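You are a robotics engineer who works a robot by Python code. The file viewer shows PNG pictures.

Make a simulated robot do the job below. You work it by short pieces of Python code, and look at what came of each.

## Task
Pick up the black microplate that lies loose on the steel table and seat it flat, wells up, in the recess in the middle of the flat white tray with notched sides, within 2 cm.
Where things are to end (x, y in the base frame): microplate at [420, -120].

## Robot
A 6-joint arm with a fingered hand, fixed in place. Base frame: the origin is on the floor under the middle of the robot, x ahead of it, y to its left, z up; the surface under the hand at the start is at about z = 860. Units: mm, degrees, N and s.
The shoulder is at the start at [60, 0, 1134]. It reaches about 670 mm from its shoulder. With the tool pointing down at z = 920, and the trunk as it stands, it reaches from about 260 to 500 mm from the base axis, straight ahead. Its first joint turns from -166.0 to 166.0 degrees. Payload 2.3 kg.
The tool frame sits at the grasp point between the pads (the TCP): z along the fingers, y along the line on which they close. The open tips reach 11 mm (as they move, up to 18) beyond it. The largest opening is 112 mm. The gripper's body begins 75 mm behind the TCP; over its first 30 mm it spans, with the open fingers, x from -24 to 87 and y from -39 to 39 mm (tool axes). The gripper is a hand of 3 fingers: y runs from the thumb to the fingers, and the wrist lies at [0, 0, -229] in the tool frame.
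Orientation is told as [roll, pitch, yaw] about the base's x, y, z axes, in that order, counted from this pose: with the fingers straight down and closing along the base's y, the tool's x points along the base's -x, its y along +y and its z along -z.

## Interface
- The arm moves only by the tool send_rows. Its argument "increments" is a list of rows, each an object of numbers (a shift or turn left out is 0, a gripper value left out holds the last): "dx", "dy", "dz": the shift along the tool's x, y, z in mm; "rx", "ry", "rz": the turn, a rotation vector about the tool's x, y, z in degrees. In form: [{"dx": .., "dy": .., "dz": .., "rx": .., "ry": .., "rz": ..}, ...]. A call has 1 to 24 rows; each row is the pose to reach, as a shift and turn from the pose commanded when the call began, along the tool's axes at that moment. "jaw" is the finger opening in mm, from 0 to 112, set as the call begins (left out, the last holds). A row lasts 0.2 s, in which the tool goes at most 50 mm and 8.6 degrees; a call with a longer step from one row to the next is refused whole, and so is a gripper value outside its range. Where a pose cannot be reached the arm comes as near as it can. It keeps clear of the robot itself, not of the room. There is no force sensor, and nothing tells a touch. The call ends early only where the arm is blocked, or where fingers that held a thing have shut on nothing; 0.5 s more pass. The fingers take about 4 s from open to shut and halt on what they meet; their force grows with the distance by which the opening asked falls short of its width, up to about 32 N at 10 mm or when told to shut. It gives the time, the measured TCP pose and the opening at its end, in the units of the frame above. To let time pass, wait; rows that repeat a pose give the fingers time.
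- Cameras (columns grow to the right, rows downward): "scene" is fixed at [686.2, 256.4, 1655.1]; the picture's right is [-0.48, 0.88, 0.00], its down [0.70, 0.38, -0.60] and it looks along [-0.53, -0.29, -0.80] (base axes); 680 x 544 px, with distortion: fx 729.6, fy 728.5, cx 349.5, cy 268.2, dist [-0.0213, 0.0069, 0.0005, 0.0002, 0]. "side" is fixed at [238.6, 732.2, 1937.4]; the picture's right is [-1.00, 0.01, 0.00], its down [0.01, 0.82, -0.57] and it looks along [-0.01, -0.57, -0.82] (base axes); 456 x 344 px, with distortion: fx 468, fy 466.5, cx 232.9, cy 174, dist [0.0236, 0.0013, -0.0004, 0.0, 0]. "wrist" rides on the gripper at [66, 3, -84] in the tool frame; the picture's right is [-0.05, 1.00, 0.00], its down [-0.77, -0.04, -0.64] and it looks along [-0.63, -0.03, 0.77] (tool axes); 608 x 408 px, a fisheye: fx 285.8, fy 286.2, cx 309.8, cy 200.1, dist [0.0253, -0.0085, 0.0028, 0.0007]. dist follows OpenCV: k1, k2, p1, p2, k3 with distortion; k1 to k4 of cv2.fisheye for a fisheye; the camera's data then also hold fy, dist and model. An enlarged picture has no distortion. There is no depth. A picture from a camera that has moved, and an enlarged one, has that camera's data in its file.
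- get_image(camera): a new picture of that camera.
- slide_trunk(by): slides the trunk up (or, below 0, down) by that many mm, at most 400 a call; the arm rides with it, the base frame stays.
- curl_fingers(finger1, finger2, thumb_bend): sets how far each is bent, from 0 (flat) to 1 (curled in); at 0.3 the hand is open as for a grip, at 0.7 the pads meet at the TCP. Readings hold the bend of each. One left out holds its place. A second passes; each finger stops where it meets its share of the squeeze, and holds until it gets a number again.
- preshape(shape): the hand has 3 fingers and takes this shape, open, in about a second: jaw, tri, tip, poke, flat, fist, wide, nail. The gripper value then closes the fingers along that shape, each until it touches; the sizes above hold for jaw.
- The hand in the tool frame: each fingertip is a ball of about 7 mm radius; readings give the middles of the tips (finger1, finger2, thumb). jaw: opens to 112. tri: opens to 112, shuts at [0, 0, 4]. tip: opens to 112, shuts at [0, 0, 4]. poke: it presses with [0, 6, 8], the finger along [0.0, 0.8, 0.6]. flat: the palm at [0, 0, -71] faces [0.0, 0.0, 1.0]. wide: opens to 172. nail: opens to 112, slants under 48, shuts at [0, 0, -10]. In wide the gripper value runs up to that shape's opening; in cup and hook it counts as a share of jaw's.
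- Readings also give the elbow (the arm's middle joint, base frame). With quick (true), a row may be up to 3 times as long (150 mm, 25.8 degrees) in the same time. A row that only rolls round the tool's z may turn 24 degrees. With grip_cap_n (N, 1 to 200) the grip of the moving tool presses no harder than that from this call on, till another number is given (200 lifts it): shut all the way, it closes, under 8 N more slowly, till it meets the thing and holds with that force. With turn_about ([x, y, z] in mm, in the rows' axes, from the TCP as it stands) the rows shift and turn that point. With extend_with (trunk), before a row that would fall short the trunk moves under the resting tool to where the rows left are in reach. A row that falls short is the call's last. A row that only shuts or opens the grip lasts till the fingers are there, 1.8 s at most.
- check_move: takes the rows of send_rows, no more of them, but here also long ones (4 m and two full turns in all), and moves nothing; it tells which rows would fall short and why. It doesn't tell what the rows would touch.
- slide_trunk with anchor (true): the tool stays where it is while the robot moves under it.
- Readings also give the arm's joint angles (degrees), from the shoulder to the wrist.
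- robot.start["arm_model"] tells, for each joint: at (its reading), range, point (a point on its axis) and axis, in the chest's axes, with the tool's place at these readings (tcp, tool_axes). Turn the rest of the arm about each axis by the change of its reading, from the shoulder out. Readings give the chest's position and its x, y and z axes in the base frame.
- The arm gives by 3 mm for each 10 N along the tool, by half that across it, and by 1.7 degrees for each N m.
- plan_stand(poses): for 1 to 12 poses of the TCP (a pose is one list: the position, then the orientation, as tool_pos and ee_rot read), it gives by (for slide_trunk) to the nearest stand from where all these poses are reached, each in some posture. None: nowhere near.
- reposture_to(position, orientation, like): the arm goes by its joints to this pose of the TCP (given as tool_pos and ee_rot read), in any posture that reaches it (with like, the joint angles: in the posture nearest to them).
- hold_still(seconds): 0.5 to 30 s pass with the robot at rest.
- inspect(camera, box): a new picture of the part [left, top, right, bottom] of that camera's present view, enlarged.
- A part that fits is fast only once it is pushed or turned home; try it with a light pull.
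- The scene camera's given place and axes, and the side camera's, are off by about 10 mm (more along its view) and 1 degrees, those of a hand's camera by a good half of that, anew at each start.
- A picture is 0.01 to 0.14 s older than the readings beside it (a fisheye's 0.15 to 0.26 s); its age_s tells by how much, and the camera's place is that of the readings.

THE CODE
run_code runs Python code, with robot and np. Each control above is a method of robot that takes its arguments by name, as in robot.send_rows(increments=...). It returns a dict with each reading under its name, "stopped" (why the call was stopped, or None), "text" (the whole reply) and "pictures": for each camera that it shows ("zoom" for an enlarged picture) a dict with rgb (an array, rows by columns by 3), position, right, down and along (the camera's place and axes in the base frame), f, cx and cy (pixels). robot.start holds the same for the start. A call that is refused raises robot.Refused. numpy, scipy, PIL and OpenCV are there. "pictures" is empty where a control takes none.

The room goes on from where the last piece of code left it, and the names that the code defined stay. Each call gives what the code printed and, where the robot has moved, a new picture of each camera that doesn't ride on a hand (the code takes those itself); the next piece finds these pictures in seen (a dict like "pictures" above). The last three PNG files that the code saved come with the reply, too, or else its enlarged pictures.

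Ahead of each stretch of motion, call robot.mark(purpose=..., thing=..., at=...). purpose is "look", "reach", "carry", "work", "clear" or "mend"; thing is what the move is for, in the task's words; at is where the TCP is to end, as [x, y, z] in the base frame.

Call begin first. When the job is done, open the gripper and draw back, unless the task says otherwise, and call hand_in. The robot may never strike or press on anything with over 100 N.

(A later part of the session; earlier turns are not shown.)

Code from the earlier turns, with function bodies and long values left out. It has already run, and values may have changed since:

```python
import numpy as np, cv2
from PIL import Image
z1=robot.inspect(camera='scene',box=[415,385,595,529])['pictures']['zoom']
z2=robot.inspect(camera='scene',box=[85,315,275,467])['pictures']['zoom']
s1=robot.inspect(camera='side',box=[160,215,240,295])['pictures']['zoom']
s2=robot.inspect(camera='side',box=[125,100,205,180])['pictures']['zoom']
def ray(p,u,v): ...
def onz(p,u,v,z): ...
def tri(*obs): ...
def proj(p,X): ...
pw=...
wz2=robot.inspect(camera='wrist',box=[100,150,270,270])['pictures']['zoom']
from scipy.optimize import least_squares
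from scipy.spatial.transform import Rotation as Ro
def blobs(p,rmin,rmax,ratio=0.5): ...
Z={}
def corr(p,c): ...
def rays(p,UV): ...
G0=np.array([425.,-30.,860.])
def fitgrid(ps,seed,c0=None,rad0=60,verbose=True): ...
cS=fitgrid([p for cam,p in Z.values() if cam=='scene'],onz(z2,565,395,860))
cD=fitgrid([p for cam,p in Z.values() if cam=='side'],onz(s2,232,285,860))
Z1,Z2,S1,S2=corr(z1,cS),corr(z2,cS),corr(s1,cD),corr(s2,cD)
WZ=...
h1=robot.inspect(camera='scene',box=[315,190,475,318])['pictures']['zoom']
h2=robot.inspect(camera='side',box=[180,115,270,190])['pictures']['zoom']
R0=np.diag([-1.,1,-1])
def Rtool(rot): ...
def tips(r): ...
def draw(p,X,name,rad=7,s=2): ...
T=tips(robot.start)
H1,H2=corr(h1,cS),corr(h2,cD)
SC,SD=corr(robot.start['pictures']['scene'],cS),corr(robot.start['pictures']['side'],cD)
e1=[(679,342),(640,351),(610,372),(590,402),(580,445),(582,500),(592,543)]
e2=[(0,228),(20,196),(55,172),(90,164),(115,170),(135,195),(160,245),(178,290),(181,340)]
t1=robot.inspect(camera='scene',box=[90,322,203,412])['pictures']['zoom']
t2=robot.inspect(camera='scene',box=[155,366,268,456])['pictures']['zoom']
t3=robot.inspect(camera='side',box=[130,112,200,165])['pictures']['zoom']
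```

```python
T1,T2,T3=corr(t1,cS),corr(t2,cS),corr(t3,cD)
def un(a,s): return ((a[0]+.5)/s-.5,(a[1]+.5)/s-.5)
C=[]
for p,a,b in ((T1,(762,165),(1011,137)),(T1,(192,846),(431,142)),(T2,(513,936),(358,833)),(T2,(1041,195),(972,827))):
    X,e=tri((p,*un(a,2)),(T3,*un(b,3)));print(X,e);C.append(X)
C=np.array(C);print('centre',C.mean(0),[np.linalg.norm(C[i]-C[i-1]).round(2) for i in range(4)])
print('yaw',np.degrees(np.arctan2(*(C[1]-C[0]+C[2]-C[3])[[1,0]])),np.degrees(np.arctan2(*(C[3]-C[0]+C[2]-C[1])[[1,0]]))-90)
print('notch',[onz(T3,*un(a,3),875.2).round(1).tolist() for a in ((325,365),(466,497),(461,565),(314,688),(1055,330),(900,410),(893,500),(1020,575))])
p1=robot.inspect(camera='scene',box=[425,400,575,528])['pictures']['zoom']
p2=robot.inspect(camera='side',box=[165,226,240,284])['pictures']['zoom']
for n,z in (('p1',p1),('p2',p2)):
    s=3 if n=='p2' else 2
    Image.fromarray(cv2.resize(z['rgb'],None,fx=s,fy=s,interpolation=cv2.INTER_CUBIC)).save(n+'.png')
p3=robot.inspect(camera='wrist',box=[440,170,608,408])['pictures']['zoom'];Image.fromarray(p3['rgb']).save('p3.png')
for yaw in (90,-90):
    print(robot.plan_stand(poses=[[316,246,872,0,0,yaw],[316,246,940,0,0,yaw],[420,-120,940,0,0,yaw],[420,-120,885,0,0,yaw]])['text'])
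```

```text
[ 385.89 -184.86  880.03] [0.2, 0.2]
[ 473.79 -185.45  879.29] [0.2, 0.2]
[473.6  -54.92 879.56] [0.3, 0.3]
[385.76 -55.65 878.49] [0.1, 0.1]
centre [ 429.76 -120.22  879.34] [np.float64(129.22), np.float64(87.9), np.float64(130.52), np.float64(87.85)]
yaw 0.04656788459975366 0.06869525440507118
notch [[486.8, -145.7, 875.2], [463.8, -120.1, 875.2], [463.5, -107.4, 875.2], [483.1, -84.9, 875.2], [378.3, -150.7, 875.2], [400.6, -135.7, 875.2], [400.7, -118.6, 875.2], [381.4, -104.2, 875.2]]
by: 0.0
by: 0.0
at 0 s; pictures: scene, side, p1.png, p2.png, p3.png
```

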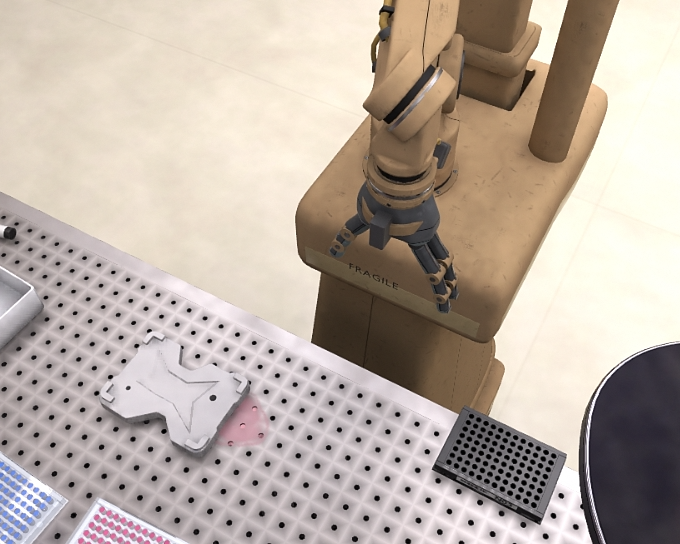

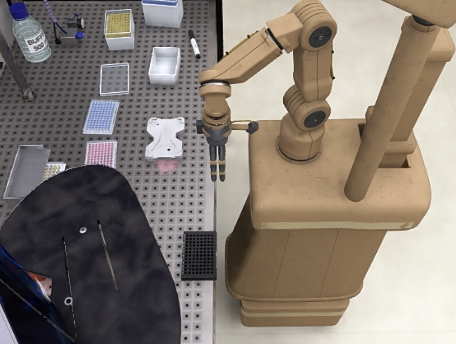

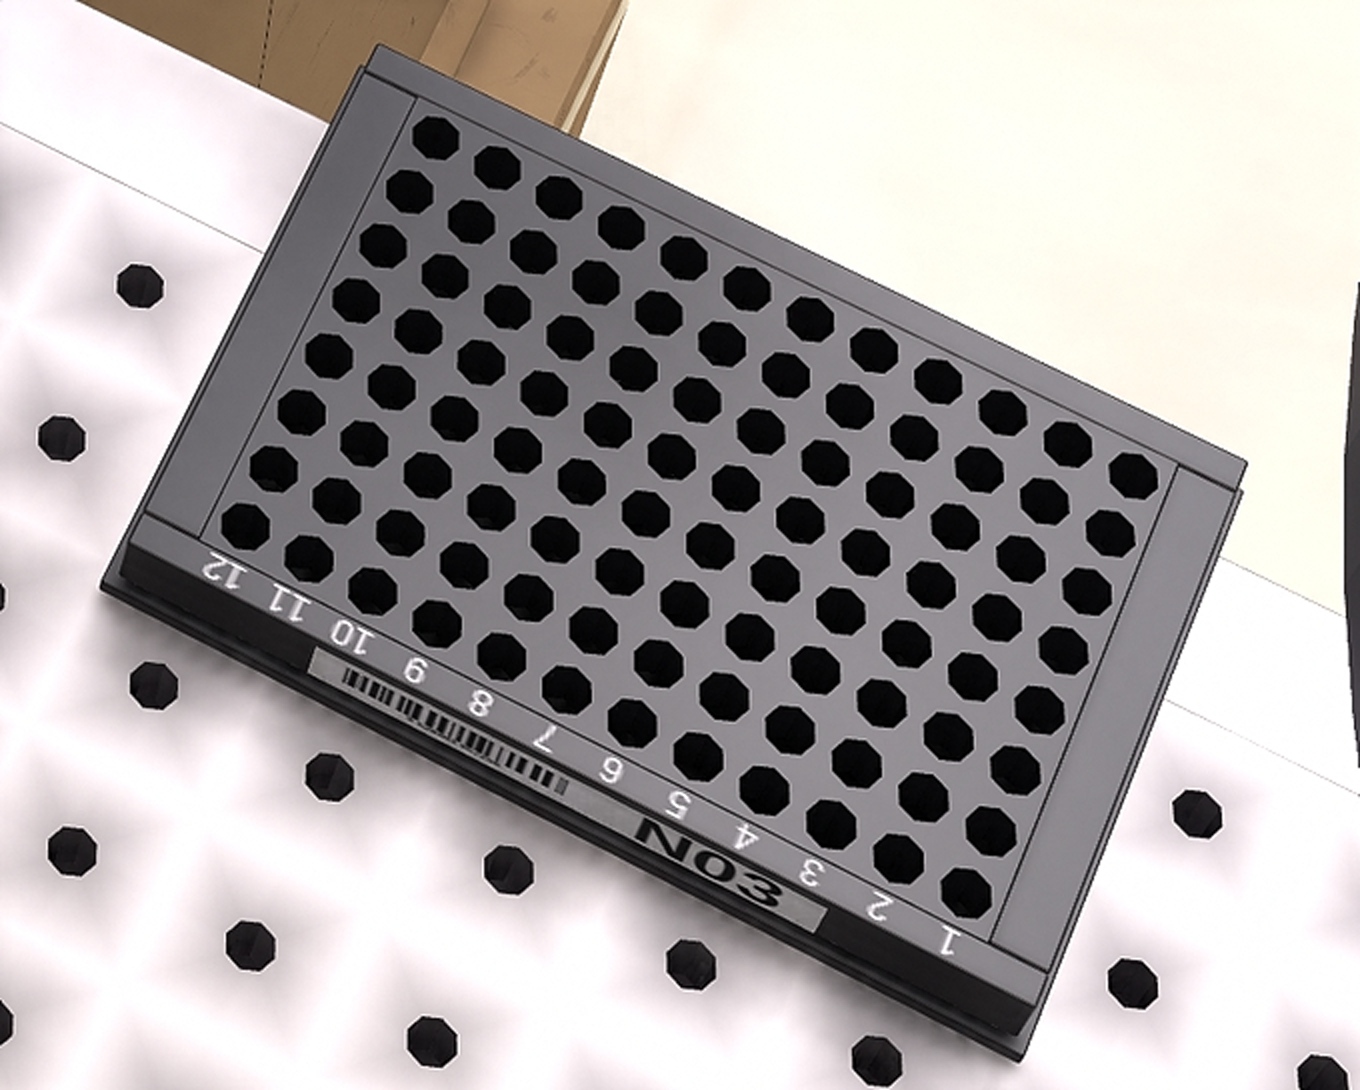

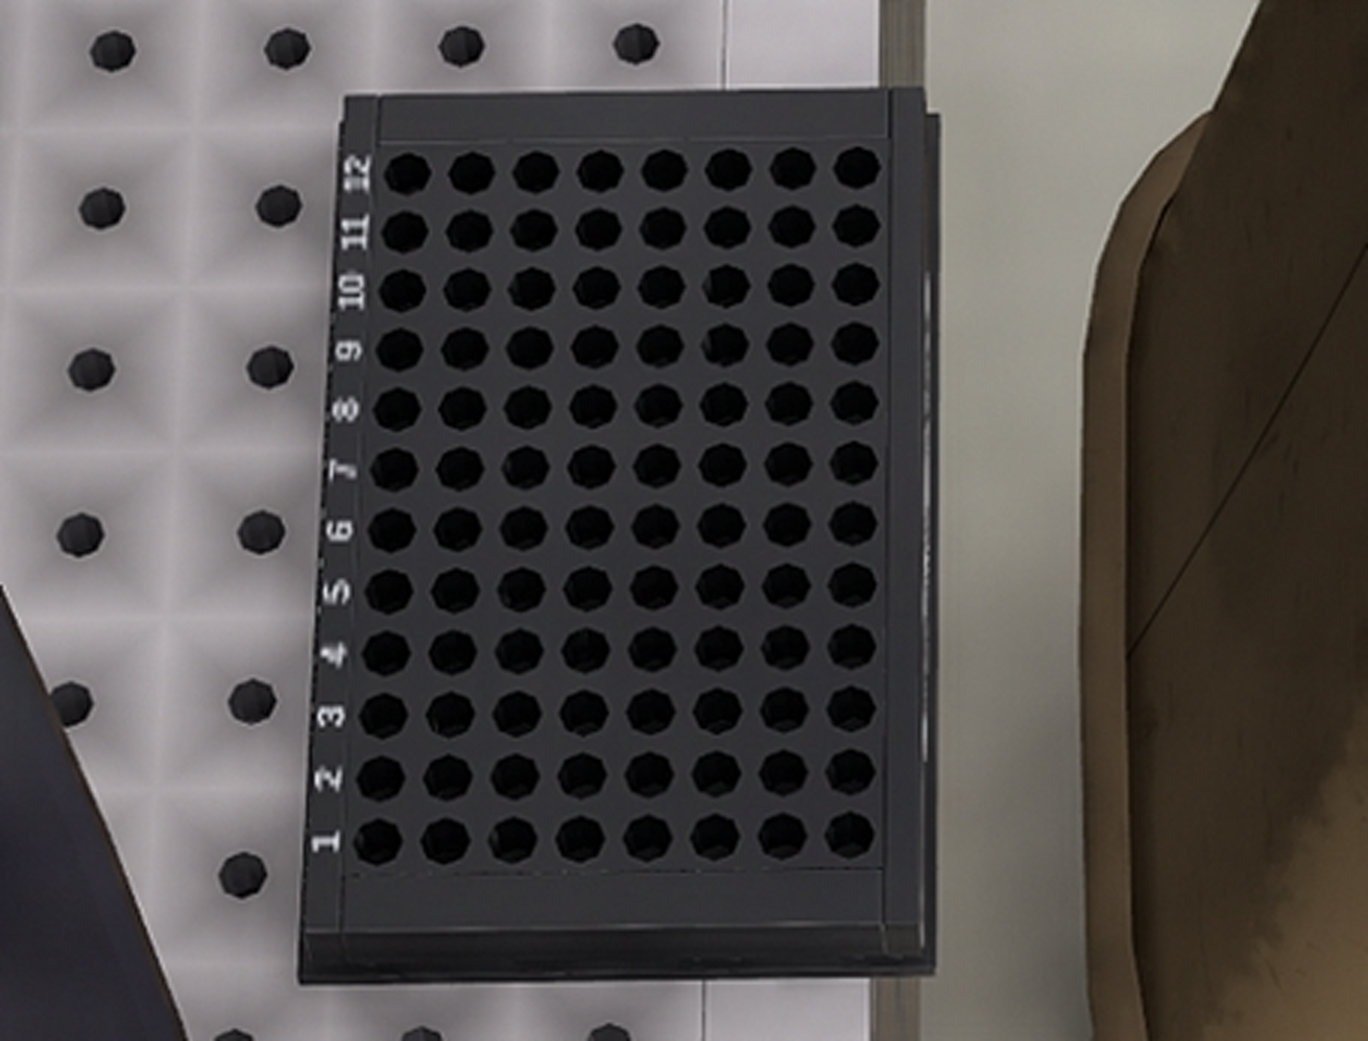

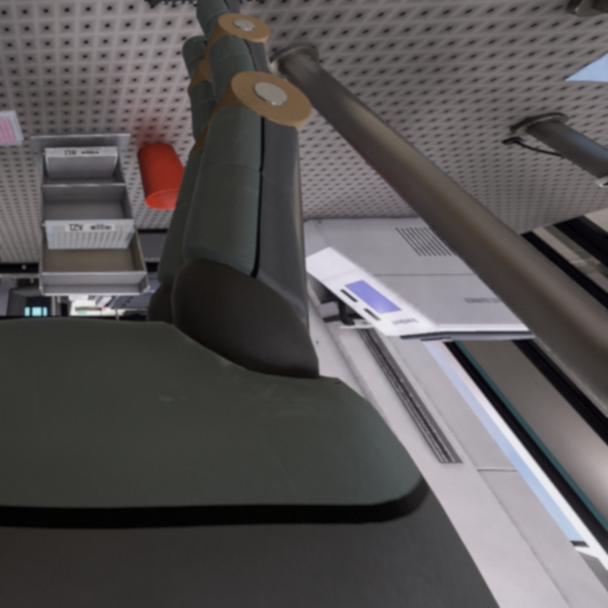

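```python
P1,P2=corr(p1,cS),corr(p2,cD)
W=[]
for a,b in (((436,138),(856,167)),((1133,476),(849,834)),((966,893),(378,841)),((245,526),(407,174))):
    X,e=tri((P1,*un(a,2)),(P2,*un(b,3)));print('well',X,e);W.append(X)
W=np.array(W);print(W.mean(0),np.degrees(np.arctan2(*(W[1]-W[0]+W[2]-W[3])[[1,0]]))-90)
for a,b in (((378,44),(923,87)),((1247,461),(920,922)),((1035,1004),(306,931)),((130,541),(345,96)),((1021,1061),(298,984))):
    print('corner',*tri((P1,*un(a,2)),(P2,*un(b,3))))
print('flange',onz(P1,*un((101,590),2),860),onz(P1,*un((1021,1061),2),860),onz(P2,*un((936,975),3),860),onz(P2,*un((298,984),3),860))
print('table edge',onz(P2,*un((879,40),3),860))
OFF=np.array([9.,0,0.5])   # grid frame minus base frame
cmd={'p':np.array(robot.start['tool_pos'],float),'R':Rtool([0,0,0])}
def mkrows(poses):
    rows=[]
    for p,R in poses:
        d=cmd['R'].T@(np.array(p,float)-cmd['p']); r=Ro.from_matrix(cmd['R'].T@R).as_rotvec(degrees=True)
        rows.append(dict(zip(('dx','dy','dz','rx','ry','rz'),map(float,np.r_[d,r]))))
    return rows
def go(poses,**kw):
    r=robot.send_rows(increments=mkrows(poses),**kw)
    cmd['p'],cmd['R']=np.array(poses[-1][0],float),poses[-1][1]
    print(r['text']);return r
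def ease(n): 
    t=np.arange(1,n+1)/n; return t*t*(3-2*t)
def bez(P,s):
    P=[np.array(p,float) for p in P]
    while len(P)>1: P=[a*(1-s)+b*s for a,b in zip(P,P[1:])]
    return P[0]
pc=W.mean(0)-OFF
hov=np.array([pc[0],pc[1],905.])
path=[(bez([cmd['p'],[290,160,1000],[hov[0],hov[1],965],hov],s),Rtool([0,0,-90*s])) for s in ease(17)]
print(robot.check_move(increments=mkrows(path+[([pc[0],pc[1],877],path[-1][1]),([pc[0],pc[1],930],path[-1][1]),([420,-120,930],path[-1][1]),([420,-120,890],path[-1][1])]))['text'])
```

```text
well [292.61 197.62 874.51] [0.0, 0.0]
well [292.59 296.54 874.48] [0.0, 0.0]
well [355.45 296.52 874.42] [0.1, 0.1]
well [355.48 197.54 874.29] [0.0, 0.0]
[324.03 247.06 874.43] 0.013280055783098987
corner [283.32 185.09 874.16] [0.1, 0.1]
corner [283.09 308.95 874.14] [0.1, 0.1]
corner [364.45 308.92 874.3 ] [0.0, 0.0]
corner [364.69 185.3  874.47] [0.0, 0.0]
corner [366.59 310.96 860.99] [0.1, 0.1]
flange [366.58 183.6  860.  ] [366.12 310.98 860.  ] [281.32 310.71 860.  ] [366.75 310.64 860.  ]
table edge [290.12 170.08 860.  ]
every row is in reach
fingertips at the last pose, as now bent (base frame): [[481.0, -111.0, 885.0], [481.0, -131.0, 885.0], [356.0, -121.0, 886.0]]
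at 0 s; pictures: scene, side
```

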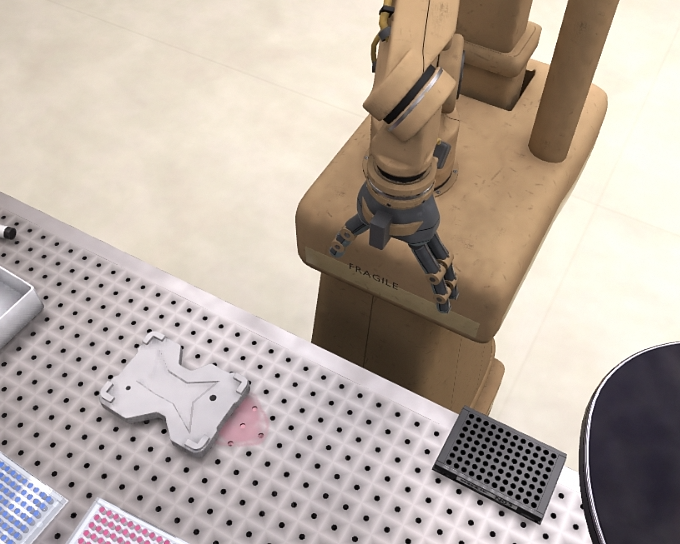

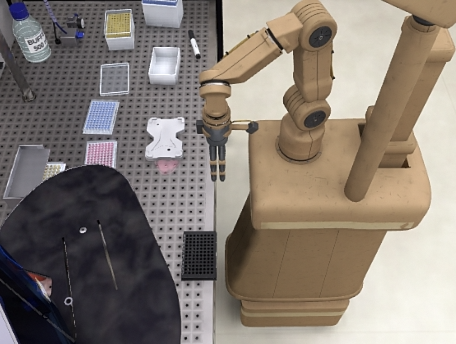

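```python
robot.mark(purpose='reach',thing='black microplate',at=[float(pc[0]),float(pc[1]),877.])
r=go(path,jaw=100)
print(tips(r))
h1=robot.inspect(camera='scene',box=[410,340,610,500+30])['pictures']['zoom']
h2=robot.inspect(camera='side',box=[155,205,255,285])['pictures']['zoom']
w1=robot.get_image(camera='wrist')['pictures']['wrist']
draw(corr(h1,cS),tips(r)+OFF,'h1.png');draw(corr(h2,cD),tips(r)+OFF,'h2.png');draw(w1,tips(r),'w1.png')
```

```text
time_s: 4.2
tool_pos: [314.5, 246.2, 904.6]
ee_rot: [0.0, -0.2, -90.2]
gripper_width: 99.1
shape: jaw
bend: [0.34, 0.34, 0.35]
fingertips: [[9.6, 57.4, 4.2], [-10.2, 57.3, 4.1], [0.3, -57.6, 3.5]]
joint angles: [-43.9, 46.7, 0.0, 90.4, -13.1, 49.8, 31.1]
elbow: [197.7, 128.0, 1270.2]
joints allow a turn about the tool's z of: [140.0, -200.0]
trunk travel left (down, up): [-489.0, 101.0]
chest position: [-0.5, 2.1, 1133.4]
chest axes: [[1.0, 0.0, 0.0005], [0.0, 1.0, -0.002], [-0.0005, 0.002, 1.0]]
[[371.93 255.58 900.37]
 [371.76 235.79 900.54]
 [256.9  246.69 901.1 ]]
at 4 s; pictures: scene, side, h1.png, h2.png, w1.png
```

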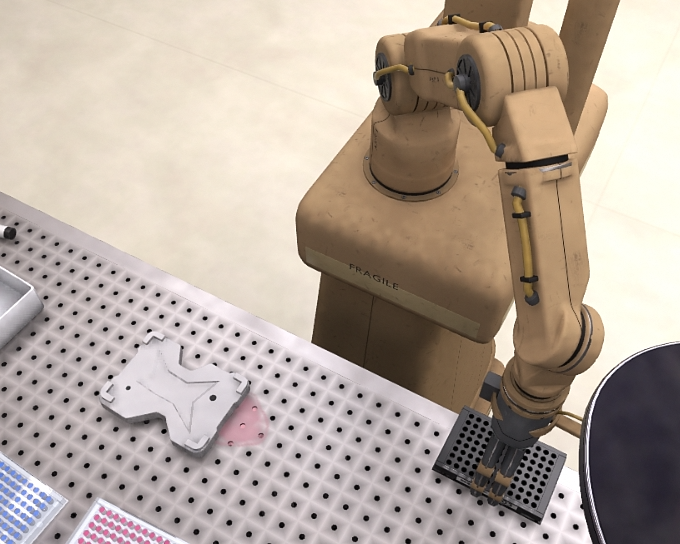

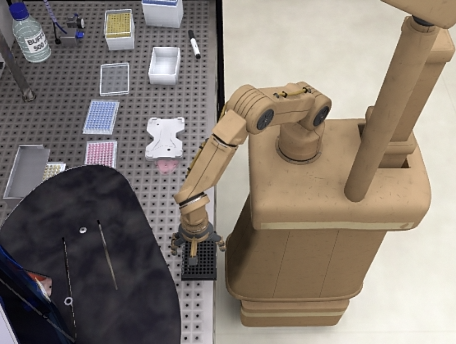

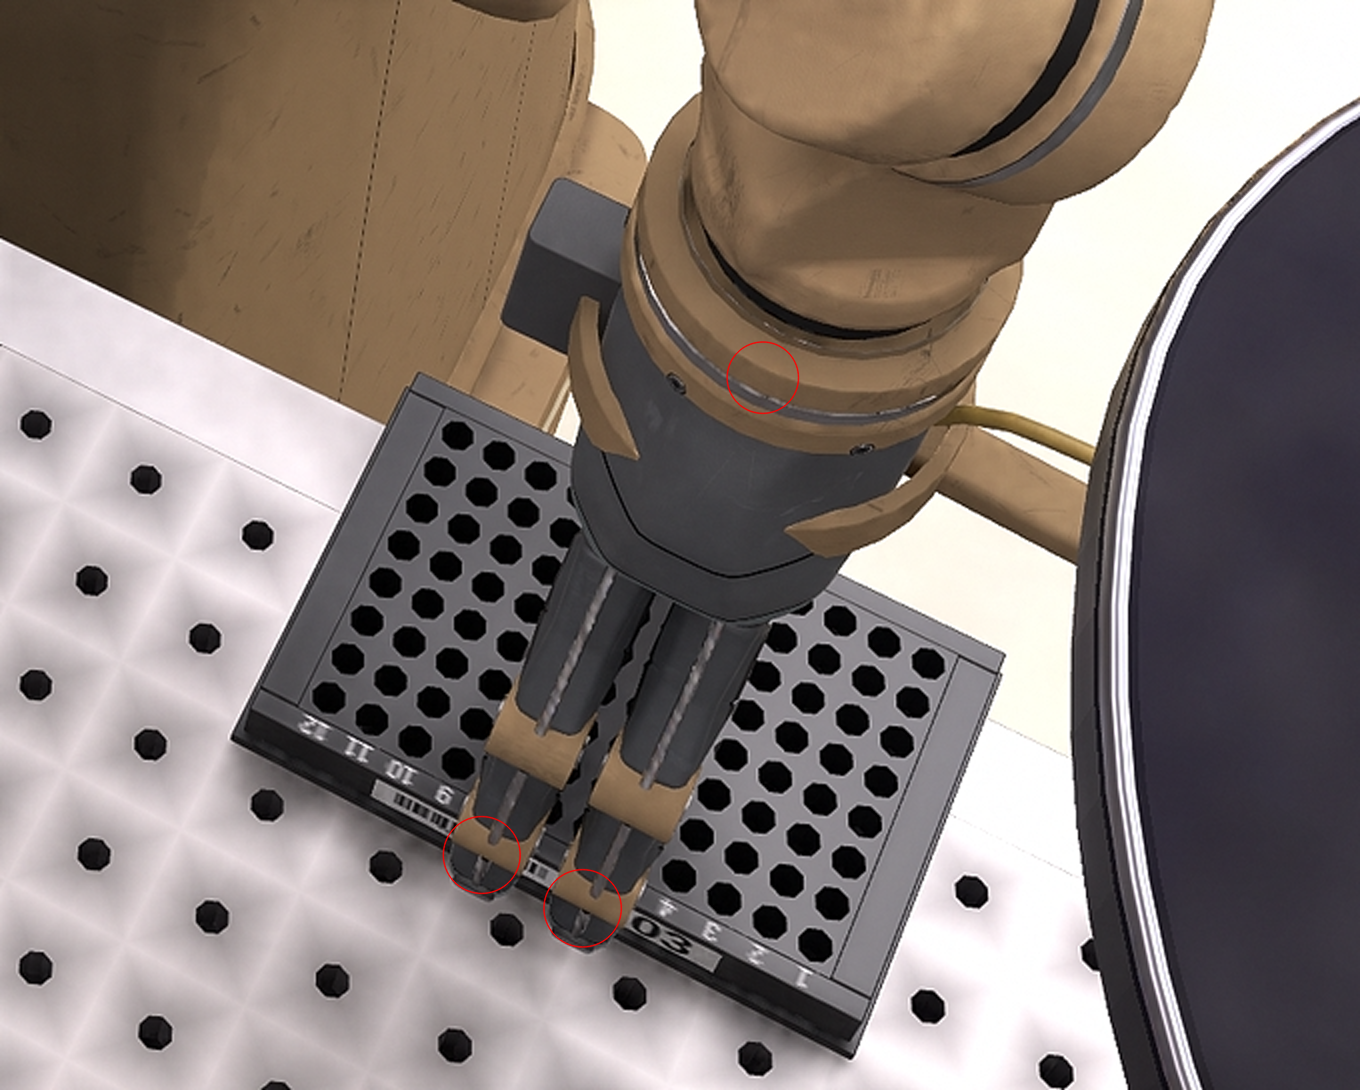

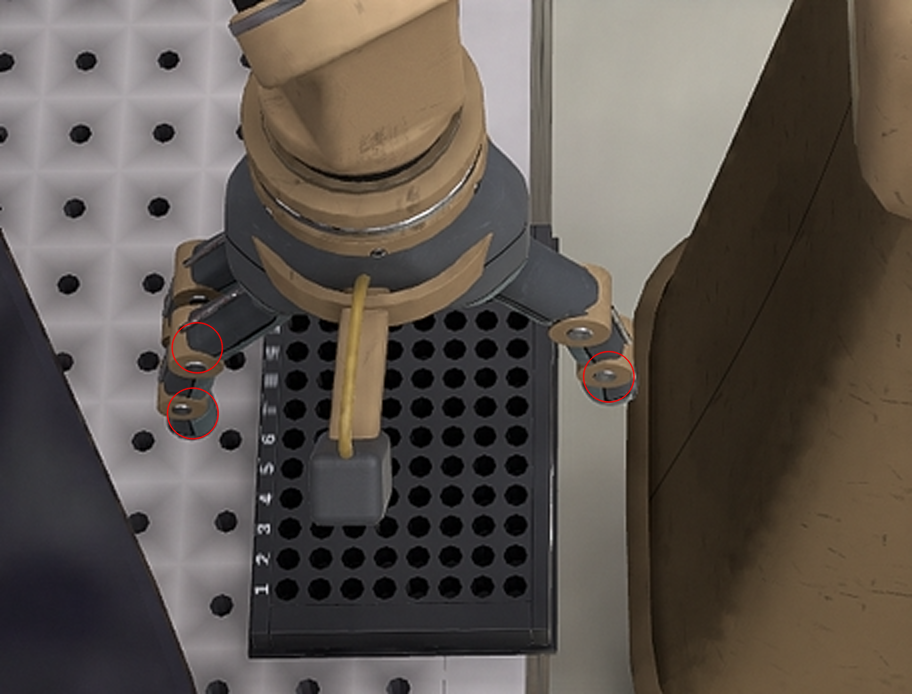

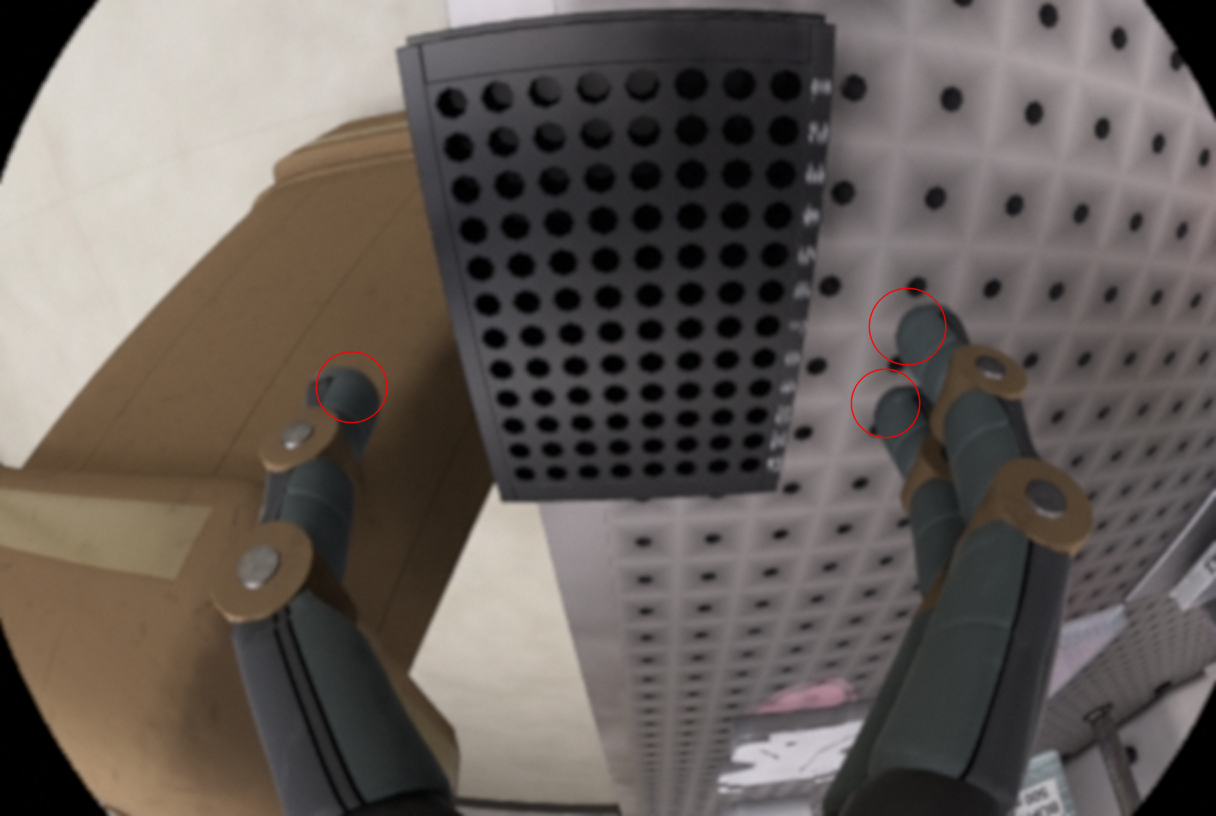

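```python
Rg=cmd['R'].copy()
a=cmd['p'].copy(); b=np.array([pc[0]+0.3,pc[1]+0.5,872.7])
r=go([(a+(b-a)*s,Rg) for s in ease(5)])
print(tips(r))
if r['stopped'] is None:
    r=go([(b,Rg)],jaw=0,grip_cap_n=15)
    print(tips(r))
h1=robot.inspect(camera='scene',box=[425,400,575,528])['pictures']['zoom']
h2=robot.inspect(camera='side',box=[160,222,245,288])['pictures']['zoom']
w2=robot.get_image(camera='wrist')['pictures']['wrist']
draw(corr(h1,cS),tips(r)+OFF,'h1.png');draw(corr(h2,cD),tips(r)+OFF,'h2.png');draw(w2,tips(r),'w1.png')
```

```text
time_s: 5.5
tool_pos: [313.4, 246.0, 873.9]
ee_rot: [-0.1, -0.2, -90.2]
gripper_width: 99.1
shape: jaw
bend: [0.34, 0.34, 0.35]
fingertips: [[9.6, 57.4, 4.2], [-10.2, 57.3, 4.1], [0.3, -57.6, 3.5]]
joint angles: [-43.9, 52.2, 0.0, 89.9, -11.4, 44.0, 32.8]
elbow: [203.6, 136.9, 1247.0]
joints allow a turn about the tool's z of: [140.0, -200.0]
trunk travel left (down, up): [-489.0, 101.0]
chest position: [-0.5, 2.1, 1133.4]
chest axes: [[1.0, 0.0, 0.0004], [0.0, 1.0, -0.0021], [-0.0004, 0.0021, 1.0]]
[[370.83 255.38 869.57]
 [370.66 235.59 869.74]
 [255.8  246.49 870.5 ]]
time_s: 7.4
tool_pos: [313.7, 246.1, 873.7]
ee_rot: [0.0, -0.2, -90.2]
gripper_width: 74.3
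shape: jaw
bend: [0.44, 0.44, 0.43]
fingertips: [[10.1, 42.8, 4.4], [-9.7, 43.7, 4.0], [0.4, -47.5, 4.2]]
joint angles: [-43.9, 52.2, 0.0, 89.9, -11.4, 43.9, 32.8]
elbow: [200.9, 138.6, 1251.0]
joints allow a turn about the tool's z of: [140.0, -200.0]
trunk travel left (down, up): [-489.0, 101.0]
chest position: [-0.4, 2.1, 1133.3]
chest axes: [[1.0, 0.0, 0.0004], [0.0, 1.0, -0.0021], [-0.0004, 0.0021, 1.0]]
[[356.53 256.04 869.26]
 [357.37 236.23 869.73]
 [266.2  246.65 869.5 ]]
at 7 s; pictures: scene, side, h1.png, h2.png, w1.png
```

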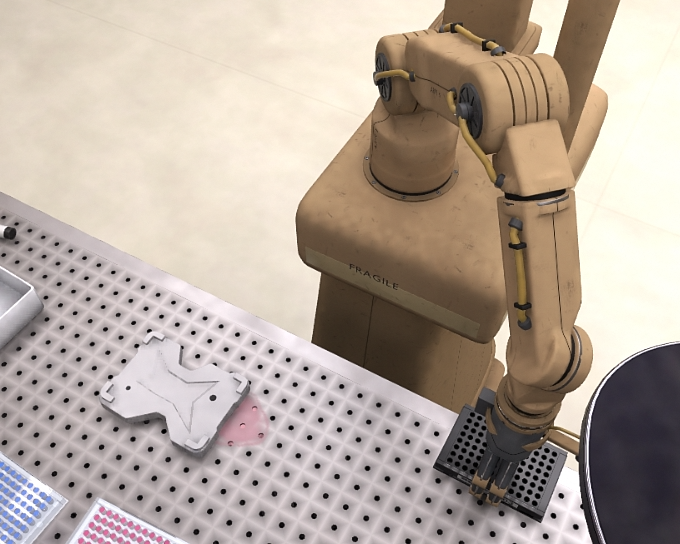

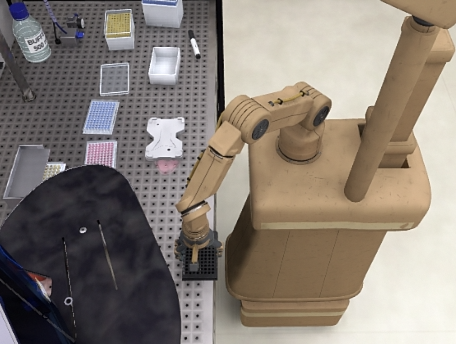

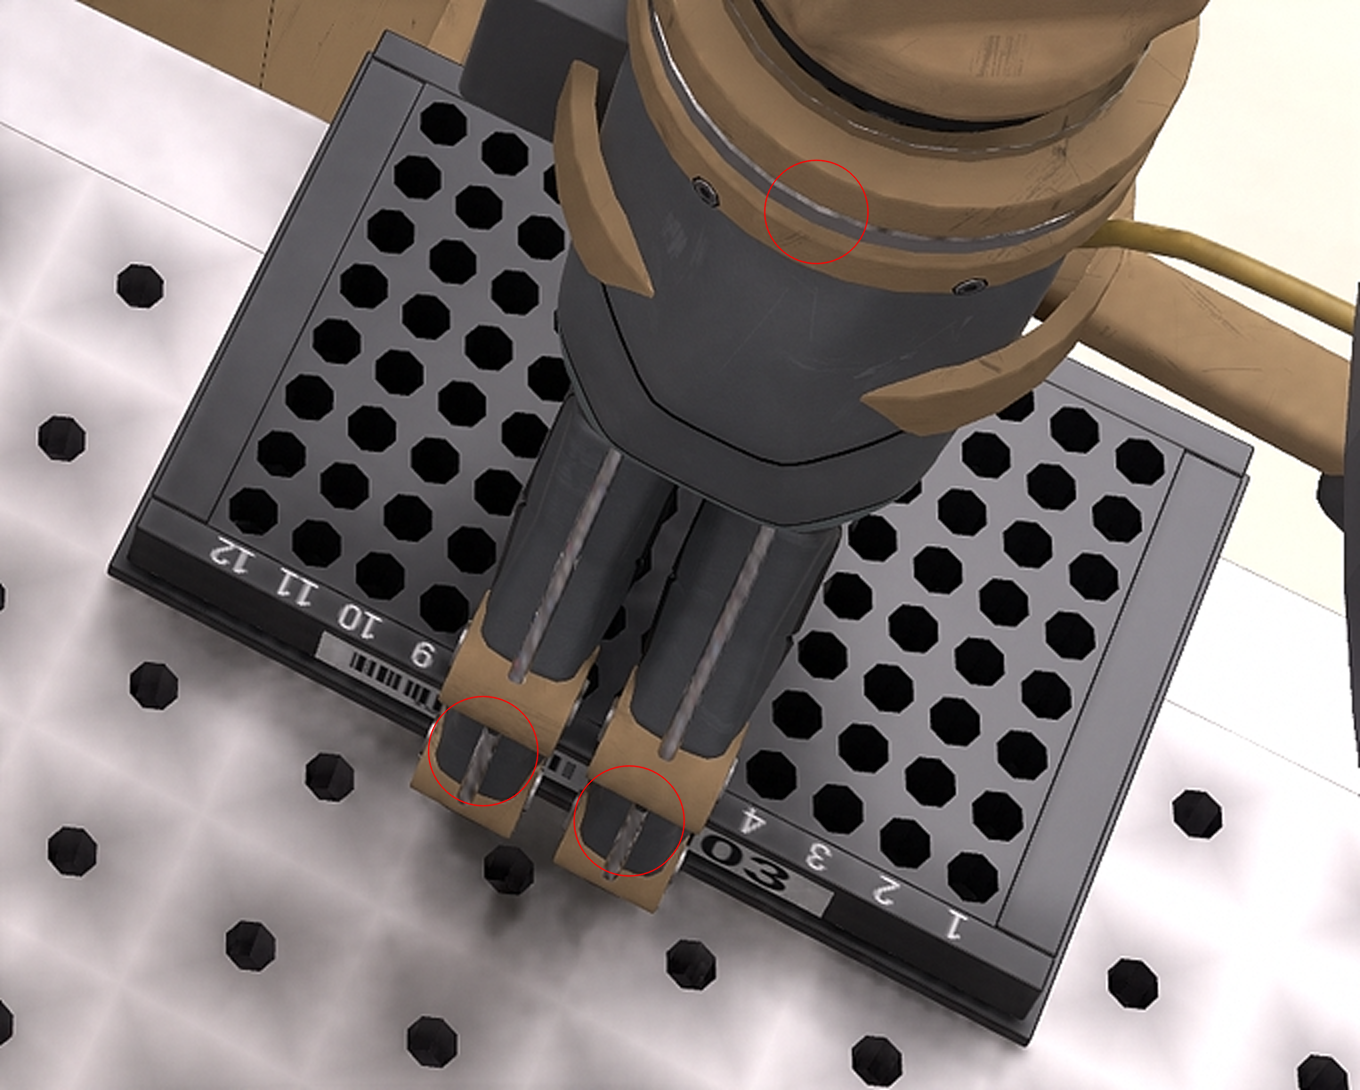

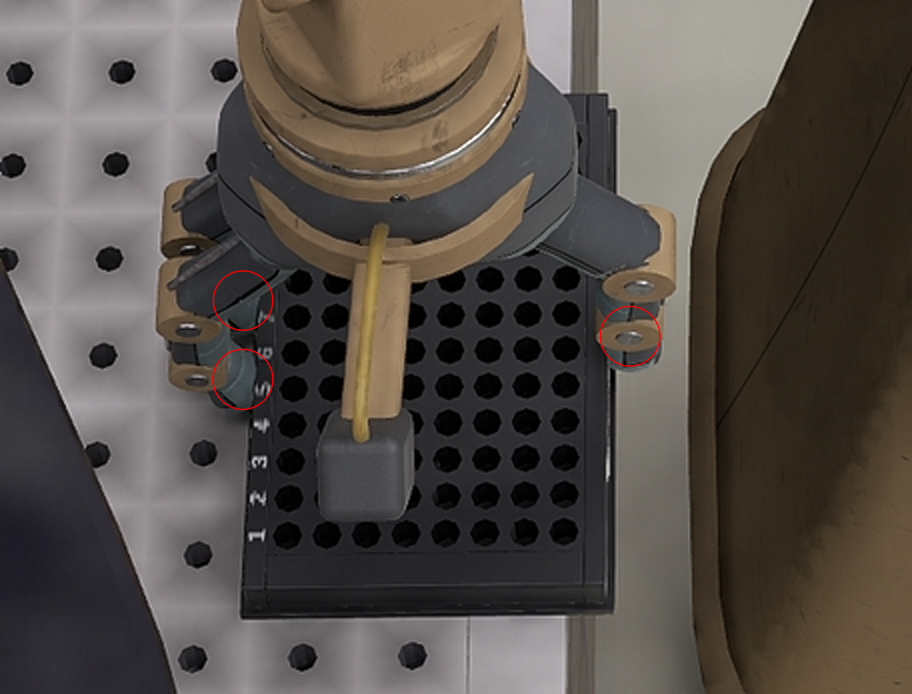

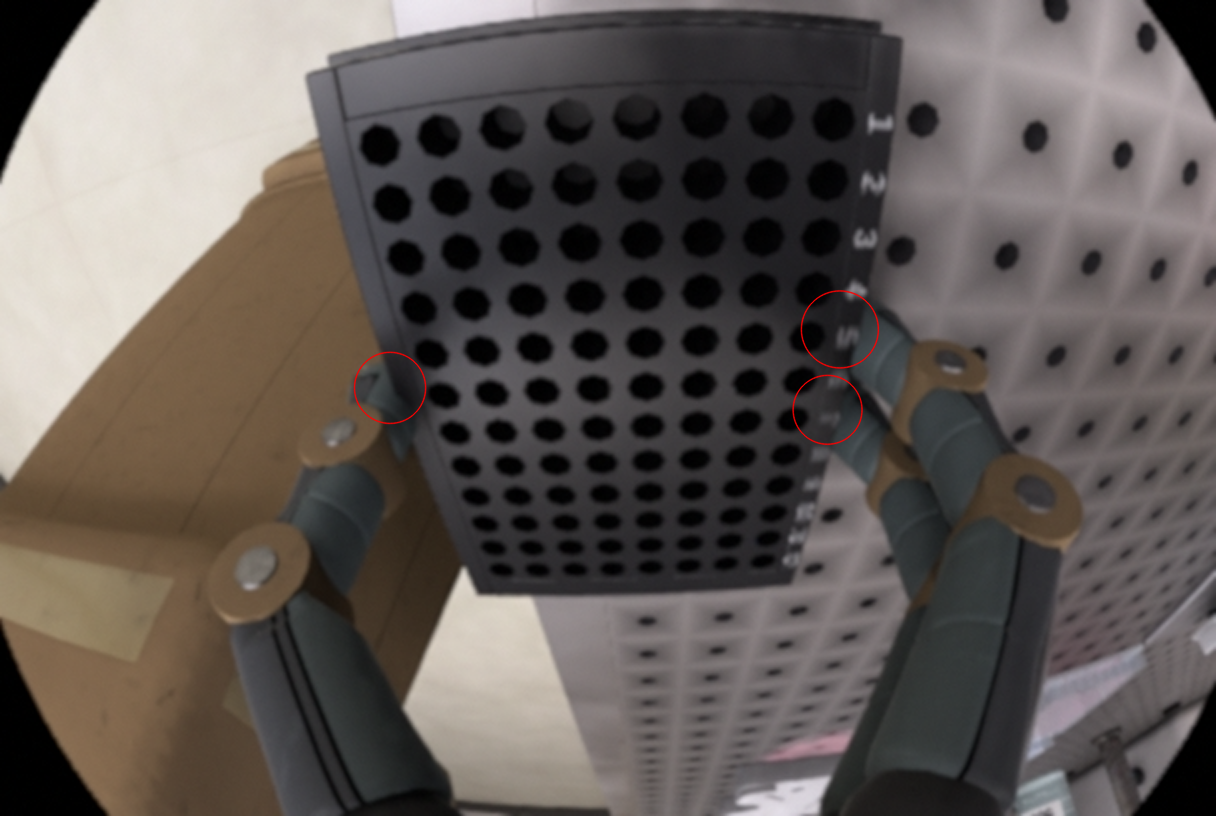

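```python
WL=np.array([[(i-3.5)*9,(j-5.5)*9,0] for i in range(8) for j in range(12)])
def wells(q): return q[:3]+WL@Ro.from_euler('xyz',q[3:],degrees=True).as_matrix().T
def rect(p,q,res=8,hx=50,hy=72,dz=0):
    xs=np.arange(-hx*res,hx*res+1)/res; ys=np.arange(-hy*res,hy*res+1)/res
    X,Y=np.meshgrid(xs,ys,indexing='ij')
    L=np.stack([X.ravel(),Y.ravel(),np.full(X.size,dz)],1)
    Wd=q[:3]+L@Ro.from_euler('xyz',q[3:],degrees=True).as_matrix().T
    if p.get('model') is None:
        D=Wd-p['position'];zz=D@p['along'];uv=np.stack([p['f']*(D@p['right'])/zz+p['cx'],p['f']*(D@p['down'])/zz+p['cy']],1)
    else: uv=proj(p,Wd)
    uv=uv.reshape(X.shape+(2,)).astype(np.float32)
    return cv2.remap(p['rgb'],uv[...,0],uv[...,1],cv2.INTER_LINEAR,borderValue=(255,255,255))
def findwells(p,q,res=6):
    g=cv2.GaussianBlur(cv2.cvtColor(rect(p,q,res),cv2.COLOR_RGB2GRAY).astype(np.float32),(0,0),1)
    k=cv2.getStructuringElement(cv2.MORPH_ELLIPSE,(9*res+1,)*2)
    hi=cv2.morphologyEx(g,cv2.MORPH_CLOSE,k);lo=cv2.morphologyEx(g,cv2.MORPH_OPEN,k)
    m=cv2.morphologyEx((g<(hi+lo)/2).astype(np.uint8),cv2.MORPH_OPEN,np.ones((3,3),np.uint8))
    n,lab,st,ce=cv2.connectedComponentsWithStats(m)
    idx=[];uv=[];R=Ro.from_euler('xyz',q[3:],degrees=True).as_matrix()
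    for i in range(1,n):
        x,y,w,h,a=st[i]/np.array([res,res,res,res,res*res])
        if not(24<a<42 and 5.5<w<7.8 and 5.5<h<7.8 and abs(w-h)<0.8 and a/(w*h)>0.66): continue
        L=np.array([ce[i][1]/res-50,ce[i][0]/res-72,0]);d=np.linalg.norm(WL-L,axis=1)
        if d.min()<4.4: idx.append(d.argmin());uv.append(proj(p,q[:3]+R@L)[0])
    return np.array(idx,int),np.array(uv).reshape(-1,2)
def fitplate(ps,q):
    q=np.array(q,float)
    for it in range(3):
        ob=[(p,)+findwells(p,q) for p in ps]
        ob=[o for o in ob if len(o[1])]
        f=lambda q:np.concatenate([(proj(p,wells(q)[i])-uv).ravel() for p,i,uv in ob])/0.3
        s=least_squares(f,q,loss='soft_l1',diff_step=None);q=s.x
    print('plate',q,'n',[len(o[1]) for o in ob],'rms px',(s.fun*0.3).std().round(2))
    return q
def outline(p,q,name,s=2,extra=None):
    im=cv2.resize(p['rgb'],None,fx=s,fy=s,interpolation=cv2.INTER_CUBIC);R=Ro.from_euler('xyz',q[3:],degrees=True).as_matrix()
    def poly(X,col):
        X=np.vstack([np.linspace(X[i],X[(i+1)%4],12) for i in range(4)])
        cv2.polylines(im,[(((proj(p,X)+.5)*s-.5)*16).astype(np.int32)],True,col,1,cv2.LINE_AA,4)
    sg=np.array([[1,1,1],[1,-1,1],[-1,-1,1],[-1,1,1]])
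    poly(q[:3]+(sg*[40.7,61.9,0])@R.T,(255,0,0));poly(q[:3]+(sg*[42.75,63.9,-14.4])@R.T,(0,200,0))
    if extra is not None: poly(extra,(0,0,255))
    Image.fromarray(im).save(name)
q0=fitplate([P1,P2],[324,247,874.4,0,0,0])
q1=fitplate([corr(h1,cS),corr(h2,cD)],[321.5,247,874.4,0,0,0])
wzz=robot.inspect(camera='wrist',box=[150,0,460,310])['pictures']['zoom']
# wrist camera: pose of the plate as that camera sees it
def pnp(p,pts,q):
    f=lambda q:(proj(p,wells(q)[[11,95,84,0]])-np.array(pts)).ravel()
    return least_squares(f,q).x
qw=pnp(w2,[un(a,2) for a in ((379,145),(833,119),(767,561),(501,569))],q1-np.r_[OFF,0,0,0]);print(qw)
qw1=fitplate([wzz],qw)
def M(q):
    A=np.eye(4);A[:3,:3]=Ro.from_euler('xyz',q[3:],degrees=True).as_matrix();A[:3,3]=q[:3];return A
def Q(A): return np.r_[A[:3,3],Ro.from_matrix(A[:3,:3]).as_euler('xyz',degrees=True)]
def Mc(p):
    A=np.eye(4);A[:3,:3]=np.stack([p['right'],p['down'],p['along']],1);A[:3,3]=p['position'];return A
CP1=np.linalg.inv(Mc(wzz))@M(qw1)
outline(wzz,qw1,'w1.png')
r_grasp=r
```

```text
plate [323.95 247.07 874.3   -0.02   0.05   0.  ] n [96, 92] rms px 0.13
plate [321.56 247.13 874.25  -0.04   0.14  -0.05] n [51, 39] rms px 0.16
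[314.43 248.61 881.17  -0.39  -0.43   0.29]
plate [314.43 248.49 881.27  -0.32   0.09   0.04] n [81] rms px 0.33
at 7 s; pictures: w1.png
```

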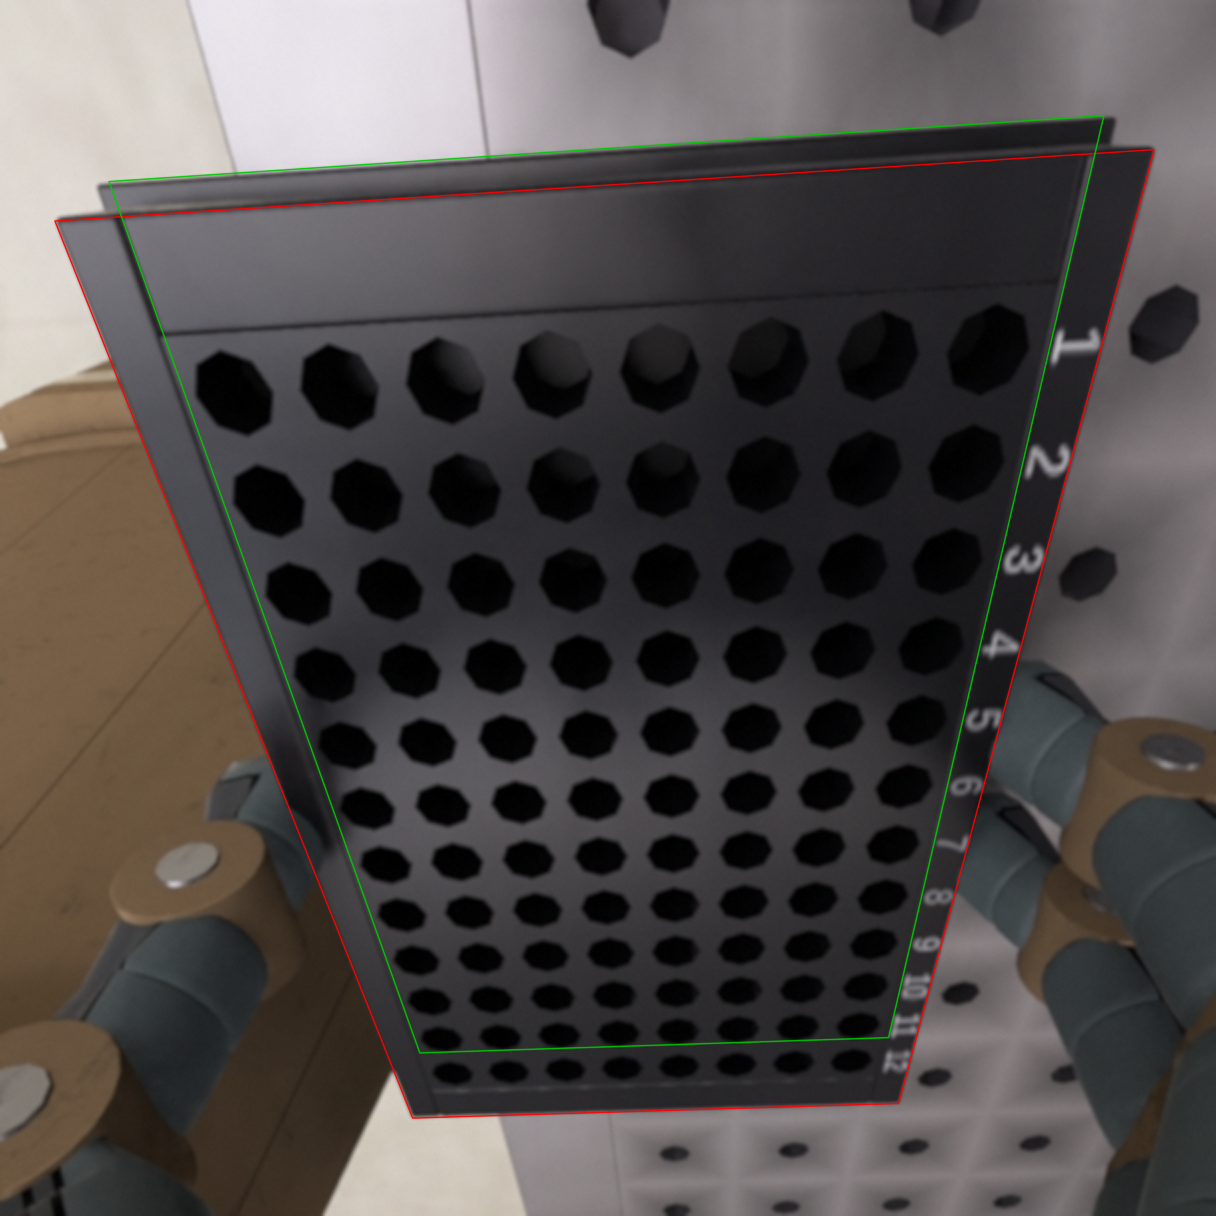

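```python
tc=np.array([429.76,-120.22])
rowsim=[]
for cams in ((T1,T1,T2,T2),(T3,)*4):
    ims=[]
    for p,(sx,sy) in zip(cams,((-1,-1),(1,-1),(1,1),(-1,1))):
        res=10;h=18
        c=np.array([tc[0]+sx*(42.75-4),tc[1]+sy*(63.9-4),879.2,0,0,0])
        im=rect(p,c,res,h,h).astype(float);im=np.clip((im-120)*1.9,0,255).astype(np.uint8).copy()
        r0=int((h+sx*4)*res);c0=int((h+sy*4)*res)
        im[r0,::2]=(255,0,0);im[::2,c0]=(255,0,0)
        ims.append(im)
    rowsim.append(np.hstack(ims))
Image.fromarray(np.vstack(rowsim)).save('corn.png')
```

```text
at 7 s; pictures: corn.png
```

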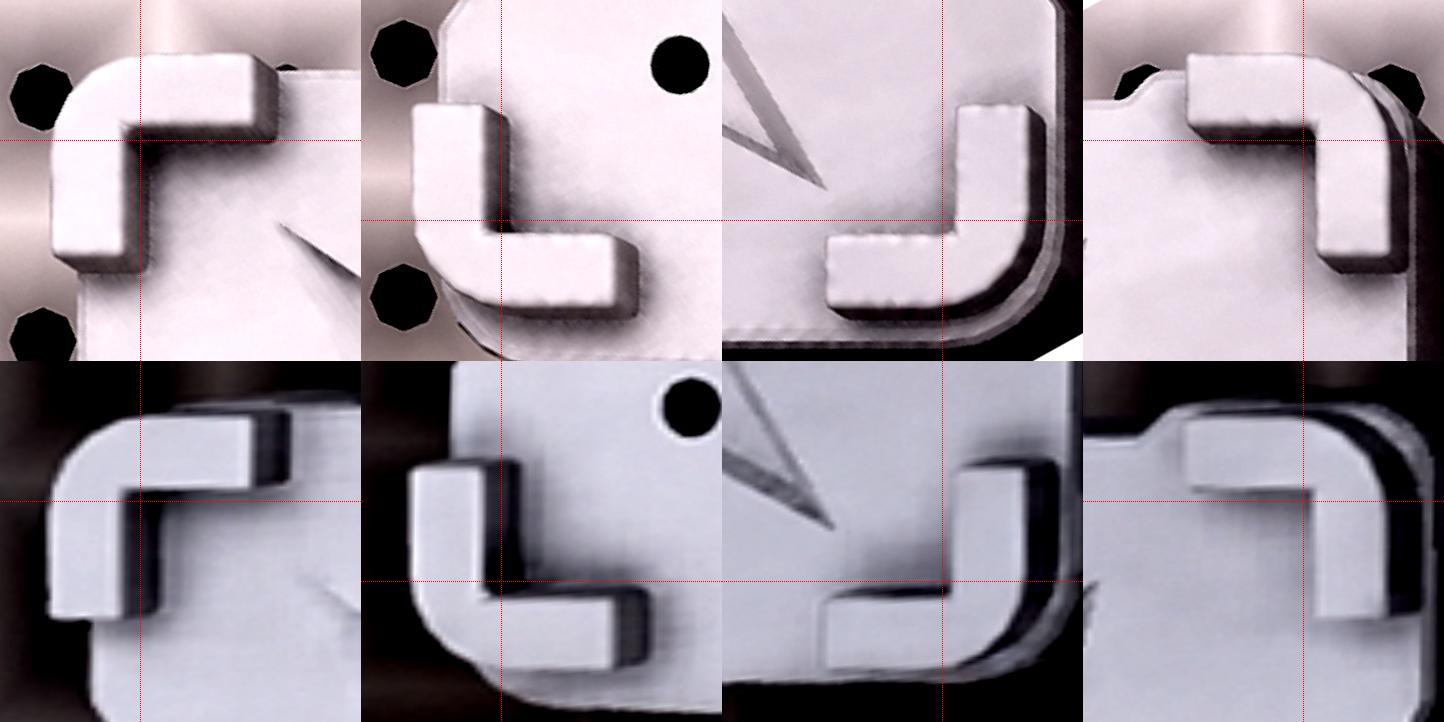

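```python
a=cmd['p'].copy(); e=np.array([422.3,-120.6,902.5])
robot.mark(purpose='carry',thing='black microplate',at=[422.,-121.,888.])
N=24
t=np.arange(1,N+1)/N
sm=lambda x:(lambda u:u*u*(3-2*u))(np.clip(x,0,1))
sxy=sm((t-0.15)/0.80); zt=930
zz=a[2]+(zt-a[2])*sm(t/0.36)+(e[2]-zt)*sm((t-0.72)/0.28)
path=[(np.r_[a[:2]+(e[:2]-a[:2])*s,z],Rg) for s,z in zip(sxy,zz)]
print(np.linalg.norm(np.diff([a]+[p for p,_ in path],axis=0),axis=1))
r=go(path)
rec=np.array([[tc[0]+sx*44.1,tc[1]+sy*65.25,879.8] for sx,sy in((1,1),(1,-1),(-1,-1),(-1,1))])
def measure(r,guess=None):
    global m1,m2,m3,qw2
    m1=corr(robot.inspect(camera='scene',box=[75,305,275,465])['pictures']['zoom'],cS)
    m2=corr(robot.inspect(camera='side',box=[122,102,206,166])['pictures']['zoom'],cD)
    m3=robot.inspect(camera='wrist',box=[150,0,460,310])['pictures']['zoom']
    if guess is None:
        pred=Q(Mc(m3)@CP1); qw2=fitplate([m3],pred); print('slip in hand',qw2-pred)
        guess=q1+(qw2-qw1)
        outline(m3,qw2,'w1.png')
    q=fitplate([m1,m2],guess)
    print('error to recess',q[:2]-tc,'bottom above floor',q[2]-14.3-875.2)
    outline(m1,q,'h1.png',extra=rec);outline(m2,q,'h2.png',s=3,extra=rec)
    return q
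q2=measure(r)
```

```text
[ 2.13  5.66  8.14  9.56 11.23 14.05 17.01 19.88 22.76 25.48 27.56 28.99
 29.77 29.9  29.38 28.21 26.39 23.93 21.11 17.86 14.    9.44  4.64  1.65]
time_s: 10.9
tool_pos: [389.7, -11.4, 931.8]
ee_rot: [0.0, 0.1, -90.2]
gripper_width: 48.9
shape: jaw
bend: [0.56, 0.56, 0.48]
fingertips: [[9.5, 26.9, 5.6], [-10.2, 26.3, 4.6], [-1.0, -35.9, 3.6]]
joint angles: [2.3, 38.3, 0.0, 98.7, -12.9, 50.0, -15.4]
elbow: [224.3, -5.0, 1294.0]
joints allow a turn about the tool's z of: [180.0, -150.0]
trunk travel left (down, up): [-489.0, 101.0]
chest position: [0.4, -0.3, 1133.4]
chest axes: [[1.0, 0.0, 0.0002], [0.0, 1.0, -0.0009], [-0.0002, 0.0009, 1.0]]
stopped in row 16: the held thing left the tool; the commanded pose is now the measured one
plate [388.69  -9.4  940.93  -0.88   0.68  -1.2 ] n [1] rms px 0.0
slip in hand [-2.42 -0.09  1.14 -0.63  0.62 -1.29]
plate [358.48 -30.7  854.44  -3.3    3.23 -13.86] n [2] rms px 0.0
error to recess [-71.28  89.52] bottom above floor -35.06213509206975
at 11 s; pictures: scene, side, w1.png, h1.png, h2.png
```

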